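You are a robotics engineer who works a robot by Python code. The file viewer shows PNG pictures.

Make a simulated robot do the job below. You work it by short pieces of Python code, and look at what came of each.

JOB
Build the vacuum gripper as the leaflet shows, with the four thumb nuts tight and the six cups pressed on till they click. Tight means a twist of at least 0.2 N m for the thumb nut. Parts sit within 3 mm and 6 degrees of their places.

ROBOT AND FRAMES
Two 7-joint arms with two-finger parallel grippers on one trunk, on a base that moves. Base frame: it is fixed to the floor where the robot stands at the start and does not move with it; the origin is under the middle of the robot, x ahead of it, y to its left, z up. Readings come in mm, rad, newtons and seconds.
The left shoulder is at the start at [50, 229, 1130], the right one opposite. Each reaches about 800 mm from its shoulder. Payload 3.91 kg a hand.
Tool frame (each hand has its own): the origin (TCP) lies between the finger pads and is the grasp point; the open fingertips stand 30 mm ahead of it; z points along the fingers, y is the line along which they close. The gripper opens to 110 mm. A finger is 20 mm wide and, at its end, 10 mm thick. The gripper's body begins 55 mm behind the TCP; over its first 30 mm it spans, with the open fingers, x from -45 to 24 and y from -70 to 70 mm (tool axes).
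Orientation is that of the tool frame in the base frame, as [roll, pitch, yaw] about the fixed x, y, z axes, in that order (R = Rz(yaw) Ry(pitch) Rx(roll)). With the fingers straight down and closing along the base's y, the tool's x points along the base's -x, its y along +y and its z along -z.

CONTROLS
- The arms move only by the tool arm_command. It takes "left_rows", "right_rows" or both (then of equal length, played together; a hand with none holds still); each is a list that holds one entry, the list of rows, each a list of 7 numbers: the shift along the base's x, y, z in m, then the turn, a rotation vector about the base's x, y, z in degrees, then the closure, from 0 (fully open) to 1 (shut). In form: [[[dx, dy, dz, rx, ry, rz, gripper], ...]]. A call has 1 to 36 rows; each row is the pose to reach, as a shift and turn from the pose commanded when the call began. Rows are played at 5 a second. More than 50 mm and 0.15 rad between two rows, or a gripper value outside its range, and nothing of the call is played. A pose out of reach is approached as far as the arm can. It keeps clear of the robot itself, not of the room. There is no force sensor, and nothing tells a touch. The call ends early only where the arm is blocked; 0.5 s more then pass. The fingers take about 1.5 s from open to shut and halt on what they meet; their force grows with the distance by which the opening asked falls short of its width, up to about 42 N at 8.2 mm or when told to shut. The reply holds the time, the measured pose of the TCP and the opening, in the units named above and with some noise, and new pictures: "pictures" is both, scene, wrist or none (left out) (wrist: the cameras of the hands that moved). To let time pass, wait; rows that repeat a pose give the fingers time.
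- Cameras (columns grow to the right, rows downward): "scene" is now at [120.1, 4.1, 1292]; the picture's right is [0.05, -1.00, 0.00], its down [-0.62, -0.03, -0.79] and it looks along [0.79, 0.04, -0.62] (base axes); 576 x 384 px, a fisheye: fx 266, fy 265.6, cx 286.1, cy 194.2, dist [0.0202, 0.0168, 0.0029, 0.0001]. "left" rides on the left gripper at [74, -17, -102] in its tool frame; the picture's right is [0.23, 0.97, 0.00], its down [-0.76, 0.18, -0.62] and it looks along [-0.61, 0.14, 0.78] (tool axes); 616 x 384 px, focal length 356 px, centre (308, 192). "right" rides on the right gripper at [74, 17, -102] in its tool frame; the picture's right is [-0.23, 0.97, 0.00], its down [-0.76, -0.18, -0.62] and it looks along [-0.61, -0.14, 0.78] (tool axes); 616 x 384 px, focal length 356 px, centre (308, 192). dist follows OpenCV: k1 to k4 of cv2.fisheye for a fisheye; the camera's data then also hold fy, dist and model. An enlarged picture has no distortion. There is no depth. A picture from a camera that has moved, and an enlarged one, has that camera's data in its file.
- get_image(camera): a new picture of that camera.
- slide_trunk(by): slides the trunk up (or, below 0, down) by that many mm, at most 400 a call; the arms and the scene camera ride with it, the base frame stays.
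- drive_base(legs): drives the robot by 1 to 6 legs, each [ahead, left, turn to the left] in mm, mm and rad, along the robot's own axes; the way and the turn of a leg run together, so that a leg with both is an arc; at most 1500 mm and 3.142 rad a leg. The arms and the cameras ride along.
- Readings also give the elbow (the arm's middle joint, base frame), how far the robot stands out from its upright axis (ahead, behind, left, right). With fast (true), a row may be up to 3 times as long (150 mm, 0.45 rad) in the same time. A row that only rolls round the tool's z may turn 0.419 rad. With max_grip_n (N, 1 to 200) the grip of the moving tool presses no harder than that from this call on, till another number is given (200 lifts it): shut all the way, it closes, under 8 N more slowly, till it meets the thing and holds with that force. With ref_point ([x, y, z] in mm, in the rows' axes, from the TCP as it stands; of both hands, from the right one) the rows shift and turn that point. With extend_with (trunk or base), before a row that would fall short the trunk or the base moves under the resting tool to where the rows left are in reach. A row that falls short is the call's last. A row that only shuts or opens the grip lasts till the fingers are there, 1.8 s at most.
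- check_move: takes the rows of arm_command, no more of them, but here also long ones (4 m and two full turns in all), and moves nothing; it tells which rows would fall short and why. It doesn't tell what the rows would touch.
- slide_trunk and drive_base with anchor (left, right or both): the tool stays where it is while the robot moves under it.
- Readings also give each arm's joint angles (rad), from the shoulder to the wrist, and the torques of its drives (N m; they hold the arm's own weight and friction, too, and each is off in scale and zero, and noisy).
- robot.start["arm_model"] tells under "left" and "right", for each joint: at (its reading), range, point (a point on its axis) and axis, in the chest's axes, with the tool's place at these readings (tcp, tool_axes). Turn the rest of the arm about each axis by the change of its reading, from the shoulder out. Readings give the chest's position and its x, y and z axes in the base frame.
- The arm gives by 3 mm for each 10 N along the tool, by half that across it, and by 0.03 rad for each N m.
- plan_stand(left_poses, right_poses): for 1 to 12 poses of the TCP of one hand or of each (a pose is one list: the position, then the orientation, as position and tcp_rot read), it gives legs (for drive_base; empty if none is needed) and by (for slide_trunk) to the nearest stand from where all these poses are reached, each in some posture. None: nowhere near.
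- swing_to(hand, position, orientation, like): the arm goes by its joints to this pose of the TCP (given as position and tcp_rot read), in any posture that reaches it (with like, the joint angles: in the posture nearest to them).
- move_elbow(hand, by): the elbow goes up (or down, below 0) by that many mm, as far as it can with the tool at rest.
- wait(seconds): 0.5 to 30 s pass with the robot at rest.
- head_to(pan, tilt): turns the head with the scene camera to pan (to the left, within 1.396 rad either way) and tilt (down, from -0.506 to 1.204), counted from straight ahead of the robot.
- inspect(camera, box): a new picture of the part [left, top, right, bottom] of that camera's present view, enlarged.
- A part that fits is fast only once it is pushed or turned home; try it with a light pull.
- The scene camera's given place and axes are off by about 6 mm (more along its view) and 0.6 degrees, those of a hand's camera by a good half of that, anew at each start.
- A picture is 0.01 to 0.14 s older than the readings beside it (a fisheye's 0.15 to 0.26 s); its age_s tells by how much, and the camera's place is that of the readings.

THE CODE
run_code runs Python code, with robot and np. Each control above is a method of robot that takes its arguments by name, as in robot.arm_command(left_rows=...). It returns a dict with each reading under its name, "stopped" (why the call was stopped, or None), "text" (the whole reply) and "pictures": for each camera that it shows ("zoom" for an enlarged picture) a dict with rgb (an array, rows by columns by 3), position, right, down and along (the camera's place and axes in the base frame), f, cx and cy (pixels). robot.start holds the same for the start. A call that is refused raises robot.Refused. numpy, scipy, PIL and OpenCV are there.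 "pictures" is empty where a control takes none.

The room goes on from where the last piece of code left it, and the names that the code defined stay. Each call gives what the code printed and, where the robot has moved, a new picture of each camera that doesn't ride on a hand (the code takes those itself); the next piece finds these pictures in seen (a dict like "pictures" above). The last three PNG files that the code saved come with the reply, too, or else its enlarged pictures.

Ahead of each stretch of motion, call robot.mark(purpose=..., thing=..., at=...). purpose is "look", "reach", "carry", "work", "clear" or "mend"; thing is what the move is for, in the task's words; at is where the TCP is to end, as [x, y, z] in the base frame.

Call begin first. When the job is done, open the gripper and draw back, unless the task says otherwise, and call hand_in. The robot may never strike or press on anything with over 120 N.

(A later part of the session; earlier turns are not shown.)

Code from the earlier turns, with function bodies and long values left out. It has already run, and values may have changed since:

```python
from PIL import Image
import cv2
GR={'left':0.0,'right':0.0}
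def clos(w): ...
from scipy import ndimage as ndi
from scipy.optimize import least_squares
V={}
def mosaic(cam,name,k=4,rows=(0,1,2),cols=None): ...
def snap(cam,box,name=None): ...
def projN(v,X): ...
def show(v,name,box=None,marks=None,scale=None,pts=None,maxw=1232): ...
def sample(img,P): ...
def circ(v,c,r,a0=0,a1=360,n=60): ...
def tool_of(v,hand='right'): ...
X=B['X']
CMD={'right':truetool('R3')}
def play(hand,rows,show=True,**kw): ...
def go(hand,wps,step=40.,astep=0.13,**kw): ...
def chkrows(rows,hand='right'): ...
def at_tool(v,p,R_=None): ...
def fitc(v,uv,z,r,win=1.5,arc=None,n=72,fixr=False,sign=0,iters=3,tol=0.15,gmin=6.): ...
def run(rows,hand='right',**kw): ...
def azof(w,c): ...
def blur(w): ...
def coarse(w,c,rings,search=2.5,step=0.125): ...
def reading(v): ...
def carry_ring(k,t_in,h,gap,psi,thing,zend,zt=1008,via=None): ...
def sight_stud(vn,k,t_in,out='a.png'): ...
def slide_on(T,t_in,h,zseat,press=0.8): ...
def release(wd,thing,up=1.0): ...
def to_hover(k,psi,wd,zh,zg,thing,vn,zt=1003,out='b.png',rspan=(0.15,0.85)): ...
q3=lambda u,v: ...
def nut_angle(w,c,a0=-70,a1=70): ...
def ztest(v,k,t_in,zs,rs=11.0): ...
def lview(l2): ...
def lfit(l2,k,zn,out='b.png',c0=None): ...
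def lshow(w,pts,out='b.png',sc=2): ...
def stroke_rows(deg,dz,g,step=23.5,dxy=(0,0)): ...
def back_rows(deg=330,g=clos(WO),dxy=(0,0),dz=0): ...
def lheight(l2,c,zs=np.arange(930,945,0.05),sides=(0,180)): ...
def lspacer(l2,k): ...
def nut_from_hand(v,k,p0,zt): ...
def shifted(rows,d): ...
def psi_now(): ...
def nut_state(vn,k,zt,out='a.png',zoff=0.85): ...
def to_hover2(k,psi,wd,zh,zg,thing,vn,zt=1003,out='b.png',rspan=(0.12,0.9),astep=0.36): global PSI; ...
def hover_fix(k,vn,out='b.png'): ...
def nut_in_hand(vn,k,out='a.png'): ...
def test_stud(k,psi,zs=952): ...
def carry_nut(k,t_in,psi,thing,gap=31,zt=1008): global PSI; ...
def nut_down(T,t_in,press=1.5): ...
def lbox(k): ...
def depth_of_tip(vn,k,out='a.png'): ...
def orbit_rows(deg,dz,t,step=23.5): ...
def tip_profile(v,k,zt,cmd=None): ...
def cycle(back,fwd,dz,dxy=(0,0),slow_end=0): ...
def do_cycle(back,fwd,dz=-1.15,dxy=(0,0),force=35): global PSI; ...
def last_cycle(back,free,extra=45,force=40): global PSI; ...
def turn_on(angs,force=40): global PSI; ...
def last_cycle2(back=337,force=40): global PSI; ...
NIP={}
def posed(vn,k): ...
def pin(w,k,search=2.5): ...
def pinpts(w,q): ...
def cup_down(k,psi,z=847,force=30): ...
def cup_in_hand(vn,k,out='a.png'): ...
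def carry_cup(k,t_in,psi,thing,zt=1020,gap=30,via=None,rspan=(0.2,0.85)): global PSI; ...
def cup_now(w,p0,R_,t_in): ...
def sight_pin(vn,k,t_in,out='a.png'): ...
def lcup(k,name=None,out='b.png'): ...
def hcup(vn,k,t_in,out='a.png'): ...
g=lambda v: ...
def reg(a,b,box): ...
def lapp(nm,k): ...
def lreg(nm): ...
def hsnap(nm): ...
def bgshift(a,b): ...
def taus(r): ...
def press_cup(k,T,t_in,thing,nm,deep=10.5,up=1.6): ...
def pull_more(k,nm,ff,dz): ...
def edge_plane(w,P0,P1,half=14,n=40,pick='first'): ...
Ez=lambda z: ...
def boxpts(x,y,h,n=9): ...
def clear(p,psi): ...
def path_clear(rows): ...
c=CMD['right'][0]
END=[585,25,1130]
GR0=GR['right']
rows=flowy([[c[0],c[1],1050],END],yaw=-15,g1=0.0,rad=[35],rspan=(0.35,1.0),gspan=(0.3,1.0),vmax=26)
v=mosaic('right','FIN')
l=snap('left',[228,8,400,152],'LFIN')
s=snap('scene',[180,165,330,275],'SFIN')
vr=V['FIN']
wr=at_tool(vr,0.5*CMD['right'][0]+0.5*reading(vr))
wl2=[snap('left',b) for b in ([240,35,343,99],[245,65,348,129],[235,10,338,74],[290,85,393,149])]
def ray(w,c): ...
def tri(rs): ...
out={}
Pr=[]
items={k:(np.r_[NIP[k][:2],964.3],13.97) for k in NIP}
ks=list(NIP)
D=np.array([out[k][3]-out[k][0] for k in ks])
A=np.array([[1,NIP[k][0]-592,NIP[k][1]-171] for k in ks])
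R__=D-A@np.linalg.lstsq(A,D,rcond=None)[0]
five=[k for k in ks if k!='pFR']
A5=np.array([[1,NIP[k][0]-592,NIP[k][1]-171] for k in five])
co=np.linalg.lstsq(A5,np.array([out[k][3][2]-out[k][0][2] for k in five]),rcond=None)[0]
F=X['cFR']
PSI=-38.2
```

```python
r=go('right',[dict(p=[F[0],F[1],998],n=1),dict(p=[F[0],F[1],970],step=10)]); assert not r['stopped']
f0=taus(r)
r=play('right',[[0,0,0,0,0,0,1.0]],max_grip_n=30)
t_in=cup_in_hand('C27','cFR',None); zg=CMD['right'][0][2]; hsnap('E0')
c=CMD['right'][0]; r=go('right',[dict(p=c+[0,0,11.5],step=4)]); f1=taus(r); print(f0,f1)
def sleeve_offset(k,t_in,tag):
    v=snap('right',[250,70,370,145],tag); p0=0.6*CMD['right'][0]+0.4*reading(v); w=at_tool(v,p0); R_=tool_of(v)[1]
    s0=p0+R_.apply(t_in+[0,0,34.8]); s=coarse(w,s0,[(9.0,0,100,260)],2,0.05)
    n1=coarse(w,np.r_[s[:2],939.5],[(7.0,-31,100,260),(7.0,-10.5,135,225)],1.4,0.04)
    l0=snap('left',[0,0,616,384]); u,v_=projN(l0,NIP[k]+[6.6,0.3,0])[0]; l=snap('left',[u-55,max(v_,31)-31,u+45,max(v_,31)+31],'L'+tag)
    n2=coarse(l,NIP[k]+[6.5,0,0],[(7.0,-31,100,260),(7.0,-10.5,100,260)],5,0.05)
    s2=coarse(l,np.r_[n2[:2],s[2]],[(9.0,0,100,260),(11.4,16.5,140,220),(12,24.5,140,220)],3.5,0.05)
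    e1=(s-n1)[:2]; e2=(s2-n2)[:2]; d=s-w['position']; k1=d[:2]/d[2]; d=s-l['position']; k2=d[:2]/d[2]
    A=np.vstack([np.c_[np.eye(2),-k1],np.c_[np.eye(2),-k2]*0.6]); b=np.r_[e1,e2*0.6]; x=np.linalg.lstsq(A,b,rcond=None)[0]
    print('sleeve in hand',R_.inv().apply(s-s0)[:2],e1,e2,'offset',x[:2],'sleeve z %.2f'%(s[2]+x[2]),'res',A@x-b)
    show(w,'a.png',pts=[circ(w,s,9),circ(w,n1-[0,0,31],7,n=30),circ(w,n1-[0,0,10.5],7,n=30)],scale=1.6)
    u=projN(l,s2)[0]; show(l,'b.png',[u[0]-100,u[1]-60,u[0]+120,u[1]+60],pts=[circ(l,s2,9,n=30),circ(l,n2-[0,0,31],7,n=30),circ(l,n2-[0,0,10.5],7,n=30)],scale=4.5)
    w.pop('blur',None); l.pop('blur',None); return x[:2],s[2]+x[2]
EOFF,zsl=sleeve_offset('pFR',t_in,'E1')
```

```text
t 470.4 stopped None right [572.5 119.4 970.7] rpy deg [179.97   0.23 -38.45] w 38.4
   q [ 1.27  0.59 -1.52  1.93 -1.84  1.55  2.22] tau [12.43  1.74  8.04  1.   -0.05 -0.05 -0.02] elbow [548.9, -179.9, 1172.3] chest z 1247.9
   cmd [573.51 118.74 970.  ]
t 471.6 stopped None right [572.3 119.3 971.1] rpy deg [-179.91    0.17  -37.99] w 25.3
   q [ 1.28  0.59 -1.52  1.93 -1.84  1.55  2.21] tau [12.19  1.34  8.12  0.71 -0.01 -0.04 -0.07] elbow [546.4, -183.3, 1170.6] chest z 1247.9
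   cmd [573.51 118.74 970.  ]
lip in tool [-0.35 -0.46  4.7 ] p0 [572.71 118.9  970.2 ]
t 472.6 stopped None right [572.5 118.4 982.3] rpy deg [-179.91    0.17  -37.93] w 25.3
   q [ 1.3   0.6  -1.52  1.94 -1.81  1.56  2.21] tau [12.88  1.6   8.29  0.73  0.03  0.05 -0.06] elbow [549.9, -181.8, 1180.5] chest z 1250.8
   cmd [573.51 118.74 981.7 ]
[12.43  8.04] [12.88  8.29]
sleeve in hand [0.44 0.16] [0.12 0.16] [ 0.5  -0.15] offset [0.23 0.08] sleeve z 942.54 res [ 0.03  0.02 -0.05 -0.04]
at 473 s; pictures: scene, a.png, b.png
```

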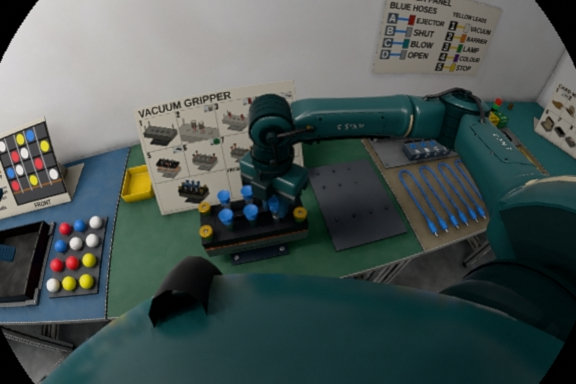

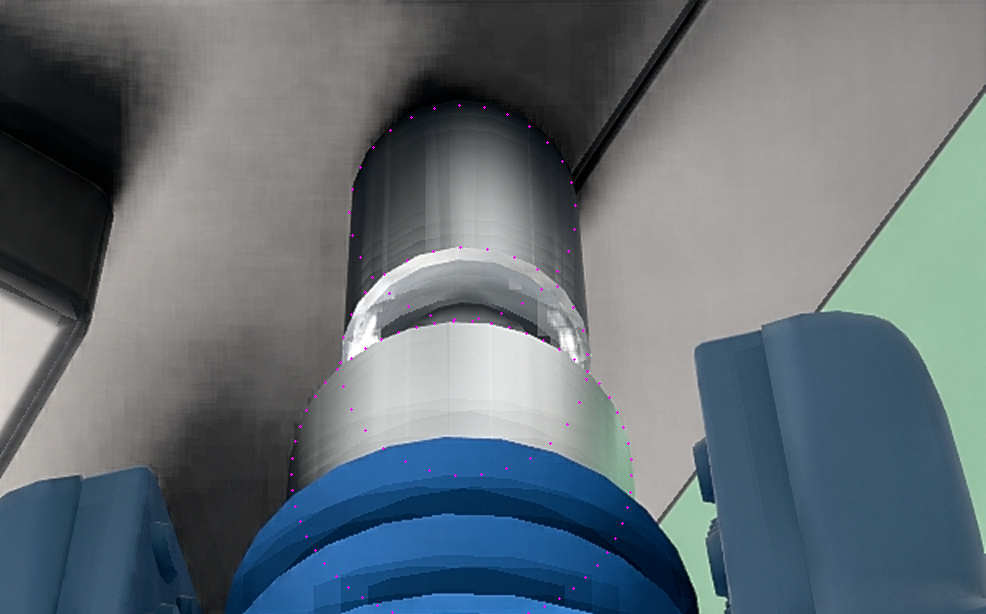

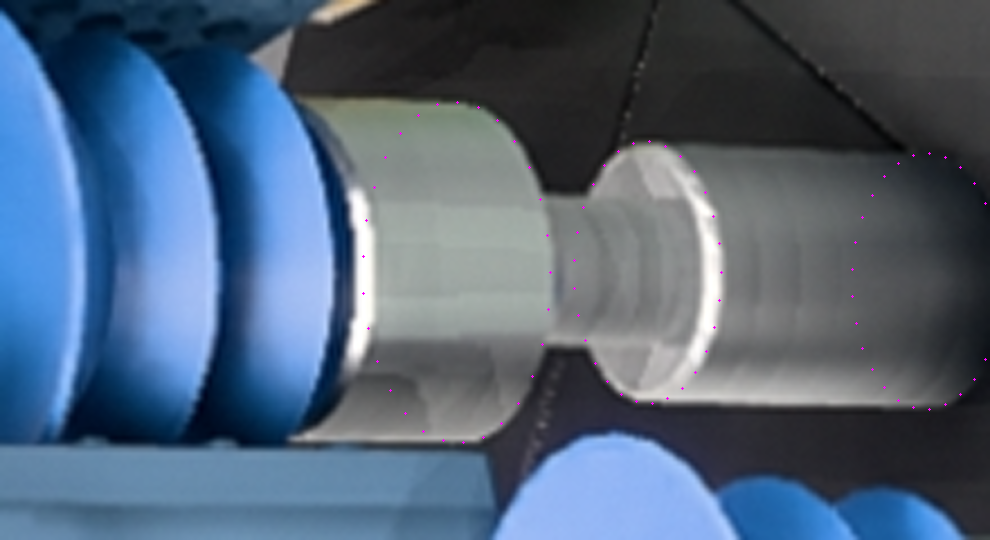

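```python
c=CMD['right'][0]; T=c[:2]-EOFF; zH=c[2]-(zsl-929.5); print(zH)
r=go('right',[dict(p=[T[0],T[1],zH+3.5],step=2.5)]); f2=taus(r); ff=(f0+f1+f2)/3; print(f2-f0); hsnap('Ea')
assert f0[0]-f2[0]<2.0
robot.mark(purpose="work",thing="sixth cup",at=[T[0],T[1],zH])
r=go('right',[dict(p=[T[0],T[1],zH-11.3],step=3)],max_grip_n=42); hsnap('Eb'); print('   pressed:',bgshift('Ea','Eb'),'torque change',taus(r)-ff)
r=go('right',[dict(p=[T[0],T[1],zH-2.5],step=5),dict(p=[T[0],T[1],zH+1.0],n=3)]); hsnap('Ec'); d=taus(r)-ff; print('   eased:',bgshift('Eb','Ec'),'torque change',d)
Image.fromarray(np.vstack([np.hstack([V['E0']['rgb'],V['Ea']['rgb']]),np.hstack([V['Eb']['rgb'],V['Ec']['rgb']])])).save('a.png')
```

```text
968.6534428072343
t 473.7 stopped None right [571.8 118.6 973.2] rpy deg [-179.91    0.17  -37.99] w 25.3
   q [ 1.28  0.59 -1.53  1.94 -1.83  1.54  2.21] tau [12.11  0.77  8.09  0.65 -0.04 -0.07 -0.08] elbow [547.4, -183.3, 1178.1] chest z 1250.8
   cmd [573.27 118.66 972.15]
[-0.32  0.05]
t 475.0 stopped None right [572.6 118.1 968.8] rpy deg [-179.85    0.    -37.93] w 25.3
   q [ 1.27  0.59 -1.53  1.93 -1.85  1.53  2.21] tau [ 3.63 -0.5   2.04 -0.97 -0.35 -1.55 -0.03] elbow [548.8, -177.3, 1172.7] chest z 1252.0
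   cmd [573.27 118.66 957.35]
   pressed: rose -6.17 mm (side 3.3 px, match 0.61) torque change [-8.84 -6.1 ]
t 476.1 stopped None right [572.6 118.1 968.8] rpy deg [-179.85    0.11  -37.93] w 25.3
   q [ 1.28  0.59 -1.53  1.94 -1.84  1.54  2.21] tau [12.6   0.99  8.7   1.8   0.51  0.   -0.12] elbow [545.6, -182.9, 1172.1] chest z 1250.9
   cmd [573.27 118.66 969.65]
   eased: rose -0.00 mm (side 0.3 px, match 0.92) torque change [0.13 0.56]
at 476 s; pictures: scene, a.png
```

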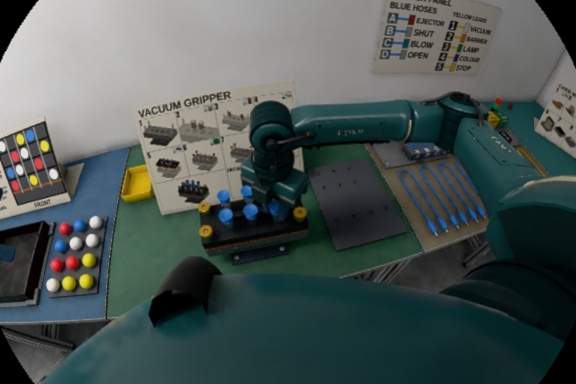

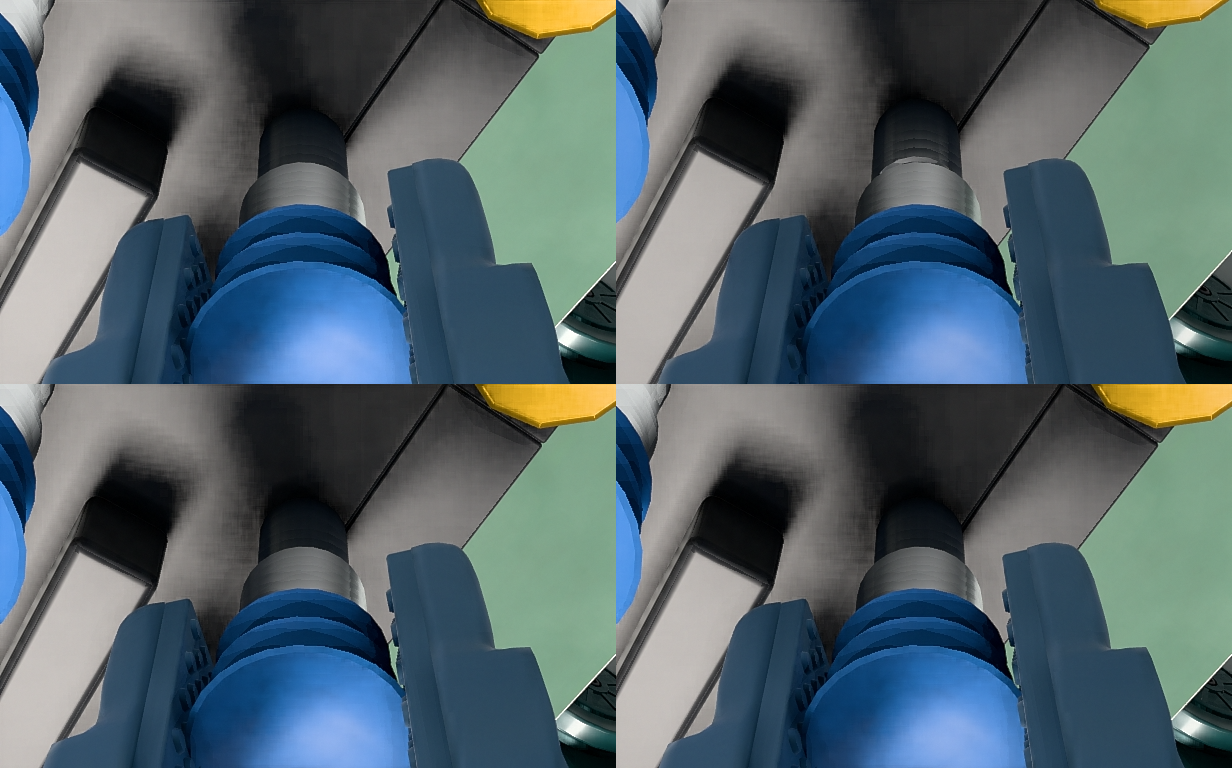

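```python
c=CMD['right'][0]; r=go('right',[dict(p=c+[0,0,0.7],n=2)]); hsnap('Ed'); txt=bgshift('Eb','Ed'); print(txt,taus(r)-ff)
assert abs(float(txt.split()[1]))<0.4
robot.mark(purpose="clear",thing="sixth cup",at=END)
play('right',[[0,0,-0.0012,0,0,0,1.0],[0,0,-0.0012,0,0,0,clos(38)]],show=False)
c=CMD['right'][0]
r=run(flowy([[c[0],c[1],1050],END],yaw=-15,g1=0.0,rad=[35],rspan=(0.35,1.0),gspan=(0.3,1.0),vmax=26)); PSI-=15
vr=mosaic('right','FIN2'); wr=at_tool(vr,0.5*CMD['right'][0]+0.5*reading(vr))
wl2=[snap('left',b) for b in ([240,35,343,99],[245,65,348,129],[235,10,338,74])]
out={};Pr=[]
for k in ks:
    P=np.r_[NIP[k][:2],964.3]; rr=13.97; rings=[(rr,0,0,351)]
    c1=coarse(wr,P,rings,4,0.2); f1=fitc(wr,c1,P[2],rr,win=0.6,gmin=1.5,iters=2,fixr=True)
    wb=min(wl2,key=lambda w:np.abs((projN(w,P+[6.5,0,0])[0]-[308,192])/[308,192]).max())
    c2=coarse(wb,P+[6.5,0,0],rings,6,0.2); f2=fitc(wb,c2,P[2],rr,win=0.7,gmin=1.0,iters=2,fixr=True,tol=0.25)
    x,res=tri([ray(wr,f1['c']),ray(wb,f2['c'])]); out[k]=x-P; Pr.append(f1['E'])
co=np.linalg.lstsq(A5,np.array([out[k] for k in five]),rcond=None)[0]
for k in ks: print(k,'off the grid of the other five',out[k]-np.array([1,NIP[k][0]-592,NIP[k][1]-171])@co)
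show(wr,'a.png',[700,50,1350,1050],pts=Pr,scale=1.0); wr.pop('blur',None)
l=snap('left',[228,8,400,152],'LFIN3'); lshow(l,[],'b.png',sc=2)
print(r['text'])
```

```text
t 476.6 stopped None right [572.6 118.1 968.8] rpy deg [-179.85    0.11  -37.93] w 25.3
   q [ 1.28  0.59 -1.53  1.93 -1.84  1.54  2.21] tau [13.56 -0.63  9.22  1.75  0.69 -0.18 -0.07] elbow [545.6, -182.9, 1172.1] chest z 1251.0
   cmd [573.27 118.66 970.35]
rose 0.12 mm (side 0.0 px, match 0.93) [1.09 1.08]
10 every row is in reach
t 479.7 stopped None right [ 584.    27.  1130.1] rpy deg [-179.85   -0.11  -53.23] w 109.3
   q [ 1.52  0.88 -1.27  2.08 -1.47  1.81  2.34] tau [11.78  0.86  7.89 -1.49  0.07  0.05 -0.13] elbow [518.2, -256.6, 1246.1] chest z 1251.1
   cmd [ 585.   25. 1130.]
pBL off the grid of the other five [-0.01 -0.01  0.  ]
pFL off the grid of the other five [ 0.05 -0.05 -0.04]
pBM off the grid of the other five [-0.03  0.06  0.03]
pFM off the grid of the other five [-0.05  0.05  0.04]
pBR off the grid of the other five [ 0.04 -0.06 -0.04]
pFR off the grid of the other five [-0.03 -0.03  0.11]
t: 479.7
left_position: [399.4, 480.0, 1220.3]
left_tcp_rot: [-2.232, -0.033, -2.926]
left_width: 110.0
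left_joint angles: [1.553, 1.689, -1.255, 2.084, -0.592, 1.435, -2.655]
left_joint torques: [5.12, -0.27, 3.9, -0.72, 0.52, -0.25, 0.01]
left_elbow: [84.8, 668.6, 1258.3]
right_position: [584.0, 27.0, 1130.1]
right_tcp_rot: [-3.139, -0.002, -0.929]
right_width: 109.3
right_joint angles: [1.518, 0.881, -1.267, 2.075, -1.473, 1.813, 2.34]
right_joint torques: [11.78, 0.86, 7.89, -1.49, 0.07, 0.05, -0.13]
right_elbow: [518.2, -256.6, 1246.1]
right joints allow a turn about the tool's z of: [0.698, -5.236]
trunk travel left (down, up): [-470.0, 33.0]
robot x, y, heading: [164.7, 134.8, 0.211]
stands out: [454.0, 295.0, 598.0, 521.0]
chest position: [166.1, 131.2, 1251.1]
chest axes: [[0.9774, 0.2114, 0.0001], [-0.2114, 0.9774, 0.0], [0.0, 0.0, 1.0]]
head pan, tilt: [-0.319, 0.92]
at 480 s; pictures: scene, a.png, b.png
```

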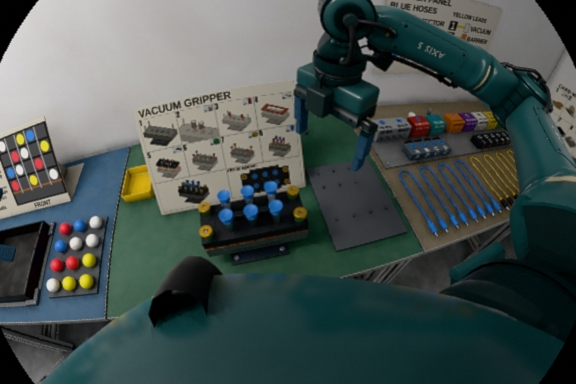

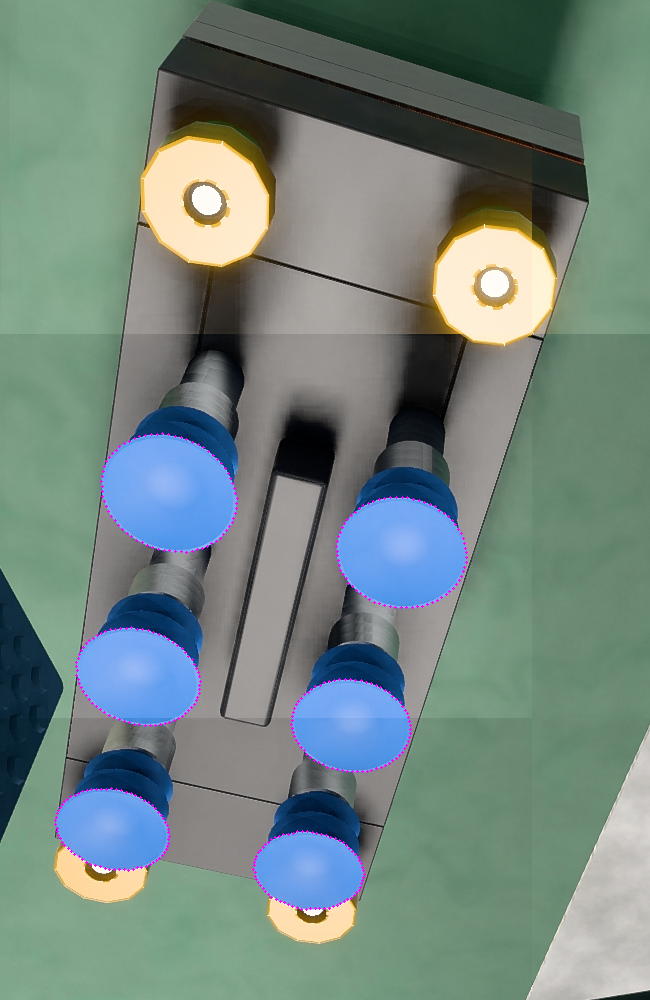

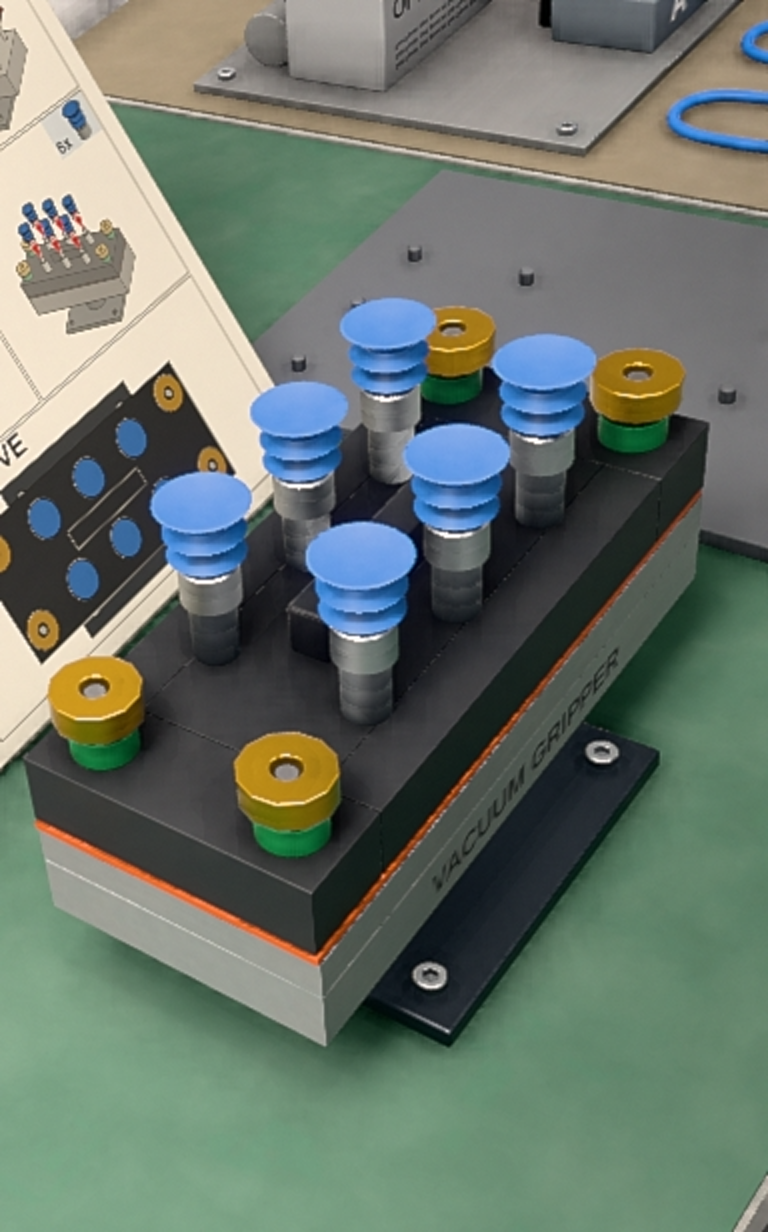

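```python
def ang_full(w,c,a0=0,a1=360):
    th=np.radians(np.arange(a0,a1,1.0)+azof(w,c)); s=np.linspace(12.3,14.5,45)
    P=np.stack([c[0]+s[None,:]*np.cos(th)[:,None],c[1]+s[None,:]*np.sin(th)[:,None],np.full((len(th),len(s)),c[2]-0.3)],-1)
    I=sample(blur(w),projN(w,P.reshape(-1,3))).reshape(len(th),len(s),3); G=np.linalg.norm(np.gradient(ndi.gaussian_filter1d(I,1.5,axis=1),axis=1),axis=2); rr=s[np.argmax(G,1)]
    rr=rr-ndi.uniform_filter1d(rr,30,mode='nearest'); z=(np.clip(rr,-0.4,0.4)*np.exp(12j*th)).sum(); w.pop('blur',None); return round((np.degrees(np.angle(z))/12+15)%30,1)
was=dict(sFR=16.5,sBR=14.5,sBL=6.0,sFL=12.0)
for k in ('sFR','sBR'):
    P=np.r_[X[k][:2],932.35]; c1=coarse(wr,P,[(4.43,0,0,351),(13.2,-0.3,-80,80)],4,0.1); print(k,ang_full(wr,c1,-90,90),'was',was[k])
for k in ('sBL','sFL','sFR'):
    P=np.r_[X[k][:2],932.35]+[5.5,1.5,0]; l0=snap('left',[0,0,616,384]); u,v_=projN(l0,P)[0]; v_=max(v_,31); l=snap('left',[u-50,v_-31,u+50,v_+31])
    c2=coarse(l,P,[(4.43,0,0,351),(13.2,-0.3,0,351)],6,0.15); print(k,'left cam',ang_full(l,c2,-70,70),'was',was[k])
s=snap('scene',[100,60,500,330],'SFIN2'); show(s,'a.png',scale=1.3)
```

```text
sFR 17.0 was 16.5
sBR 16.6 was 14.5
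sBL left cam 6.2 was 6.0
sFL left cam 13.3 was 12.0
sFR left cam 16.8 was 16.5
at 480 s; pictures: a.png
```

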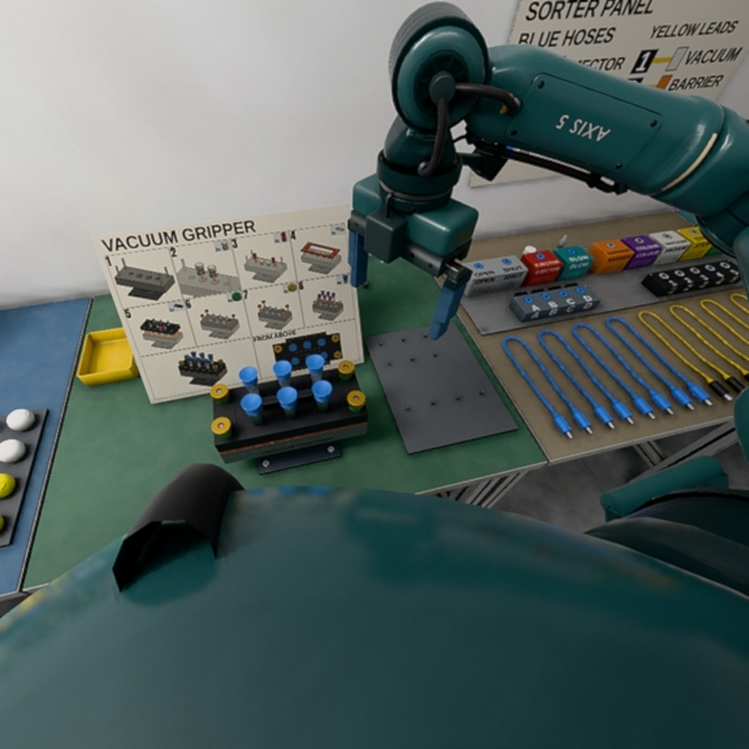

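```python
def polyfit12(w,c,a0,arcs,out=None):
    az=azof(w,c); th=np.radians(np.concatenate([np.arange(a,b,1.0) for a,b in arcs])+az); x=np.array([c[0],c[1],a0,13.0]); img=cv2.GaussianBlur(w['rgb'].astype(np.float32),(0,0),0.8)
    rad=lambda x,th:x[3]/np.cos((th-np.radians(x[2])+np.pi/12)%(np.pi/6)-np.pi/12)
    for win in (0.7,0.4,0.3):
        s=np.linspace(-win,win,29); r0=rad(x,th); D=np.c_[np.cos(th),np.sin(th)]; P=x[:2]+D[:,None,:]*(r0[:,None]+s)[...,None]
        I=sample(img,projN(w,np.c_[P.reshape(-1,2),np.full(P.shape[0]*P.shape[1],c[2]-0.3)])).reshape(len(th),len(s),3)
        G=np.linalg.norm(np.gradient(ndi.gaussian_filter1d(I,1.2,axis=1),axis=1),axis=2); E=P[np.arange(len(th)),np.argmax(G,1)]
        f=lambda x:np.linalg.norm(E-x[:2],axis=1)-rad(x,np.arctan2(E[:,1]-x[1],E[:,0]-x[0]))
        x=least_squares(f,x,loss='cauchy',f_scale=0.08,x_scale=[1,1,10,1]).x
    t=np.radians(x[2]+15+30*np.arange(12)); Vx=np.c_[x[0]+x[3]/np.cos(np.pi/12)*np.cos(t),x[1]+x[3]/np.cos(np.pi/12)*np.sin(t),np.full(12,c[2]-0.3)]
    u=projN(w,c)[0]; h=int(np.linalg.norm(projN(w,c+w['right']*17)[0]-u)); show(w,'t.png',[u[0]-h,u[1]-h,u[0]+h,u[1]+h],marks={i:projN(w,Vx[i])[0] for i in range(12)},scale=410/(2*h))
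    return x[2]%30,x[3],np.median(np.abs(f(x))),cv2.resize(np.array(Image.open('t.png')),(410,410))
tiles=[]
for vn,k,a0 in [('N28','sBR',14.5),('N29','sBR',14.5),('FIN2','sBR',15),('nut1_s5b','sFR',17),('nut1_s5c','sFR',17),('FIN2','sFR',17)]:
    v=V[vn]; w=at_tool(v,reading(v)); c1=coarse(w,np.r_[X[k][:2],932.35],[(4.43,0,0,351),(13.2,-0.3,-50,50)],4,0.1); w.pop('blur',None)
    a,r_,e,t=polyfit12(w,c1,a0,[(-55,55),(130,230)] if vn!='FIN2' else [(0,360)]); tiles.append(t); print(vn,k,'%.2f r %.2f err %.3f'%(a,r_,e))
Image.fromarray(np.vstack([np.hstack(tiles[:3]),np.hstack(tiles[3:])])).save('a.png')
```

```text
N28 sBR 13.62 r 13.15 err 0.020
N29 sBR 15.37 r 13.10 err 0.020
FIN2 sBR 15.48 r 13.08 err 0.022
nut1_s5b sFR 17.14 r 13.10 err 0.020
nut1_s5c sFR 16.55 r 13.14 err 0.020
FIN2 sFR 17.03 r 12.82 err 0.060
at 480 s; pictures: t.png, a.png
```

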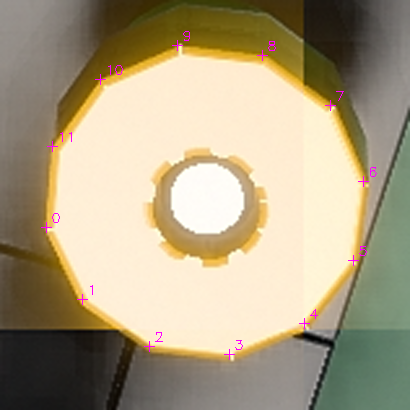

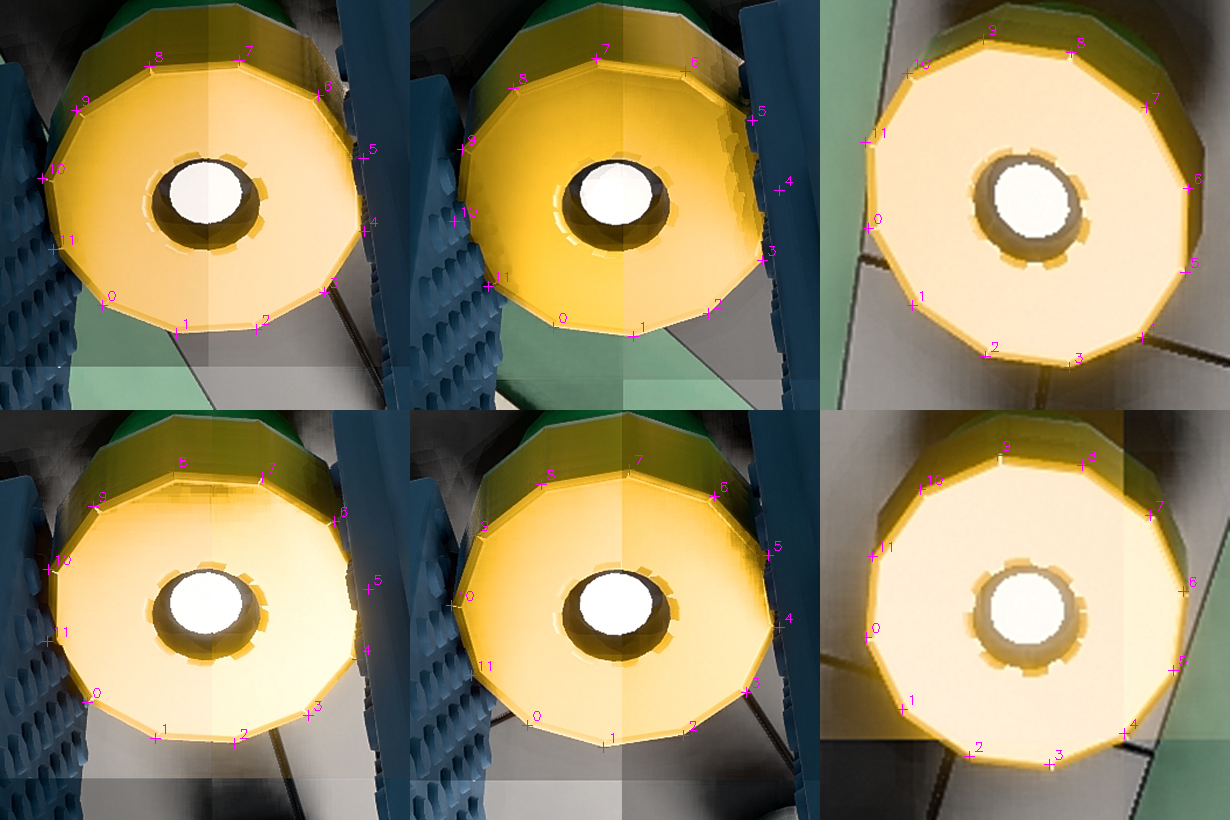

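Request:
hand_in()

```text
Handed in.
```

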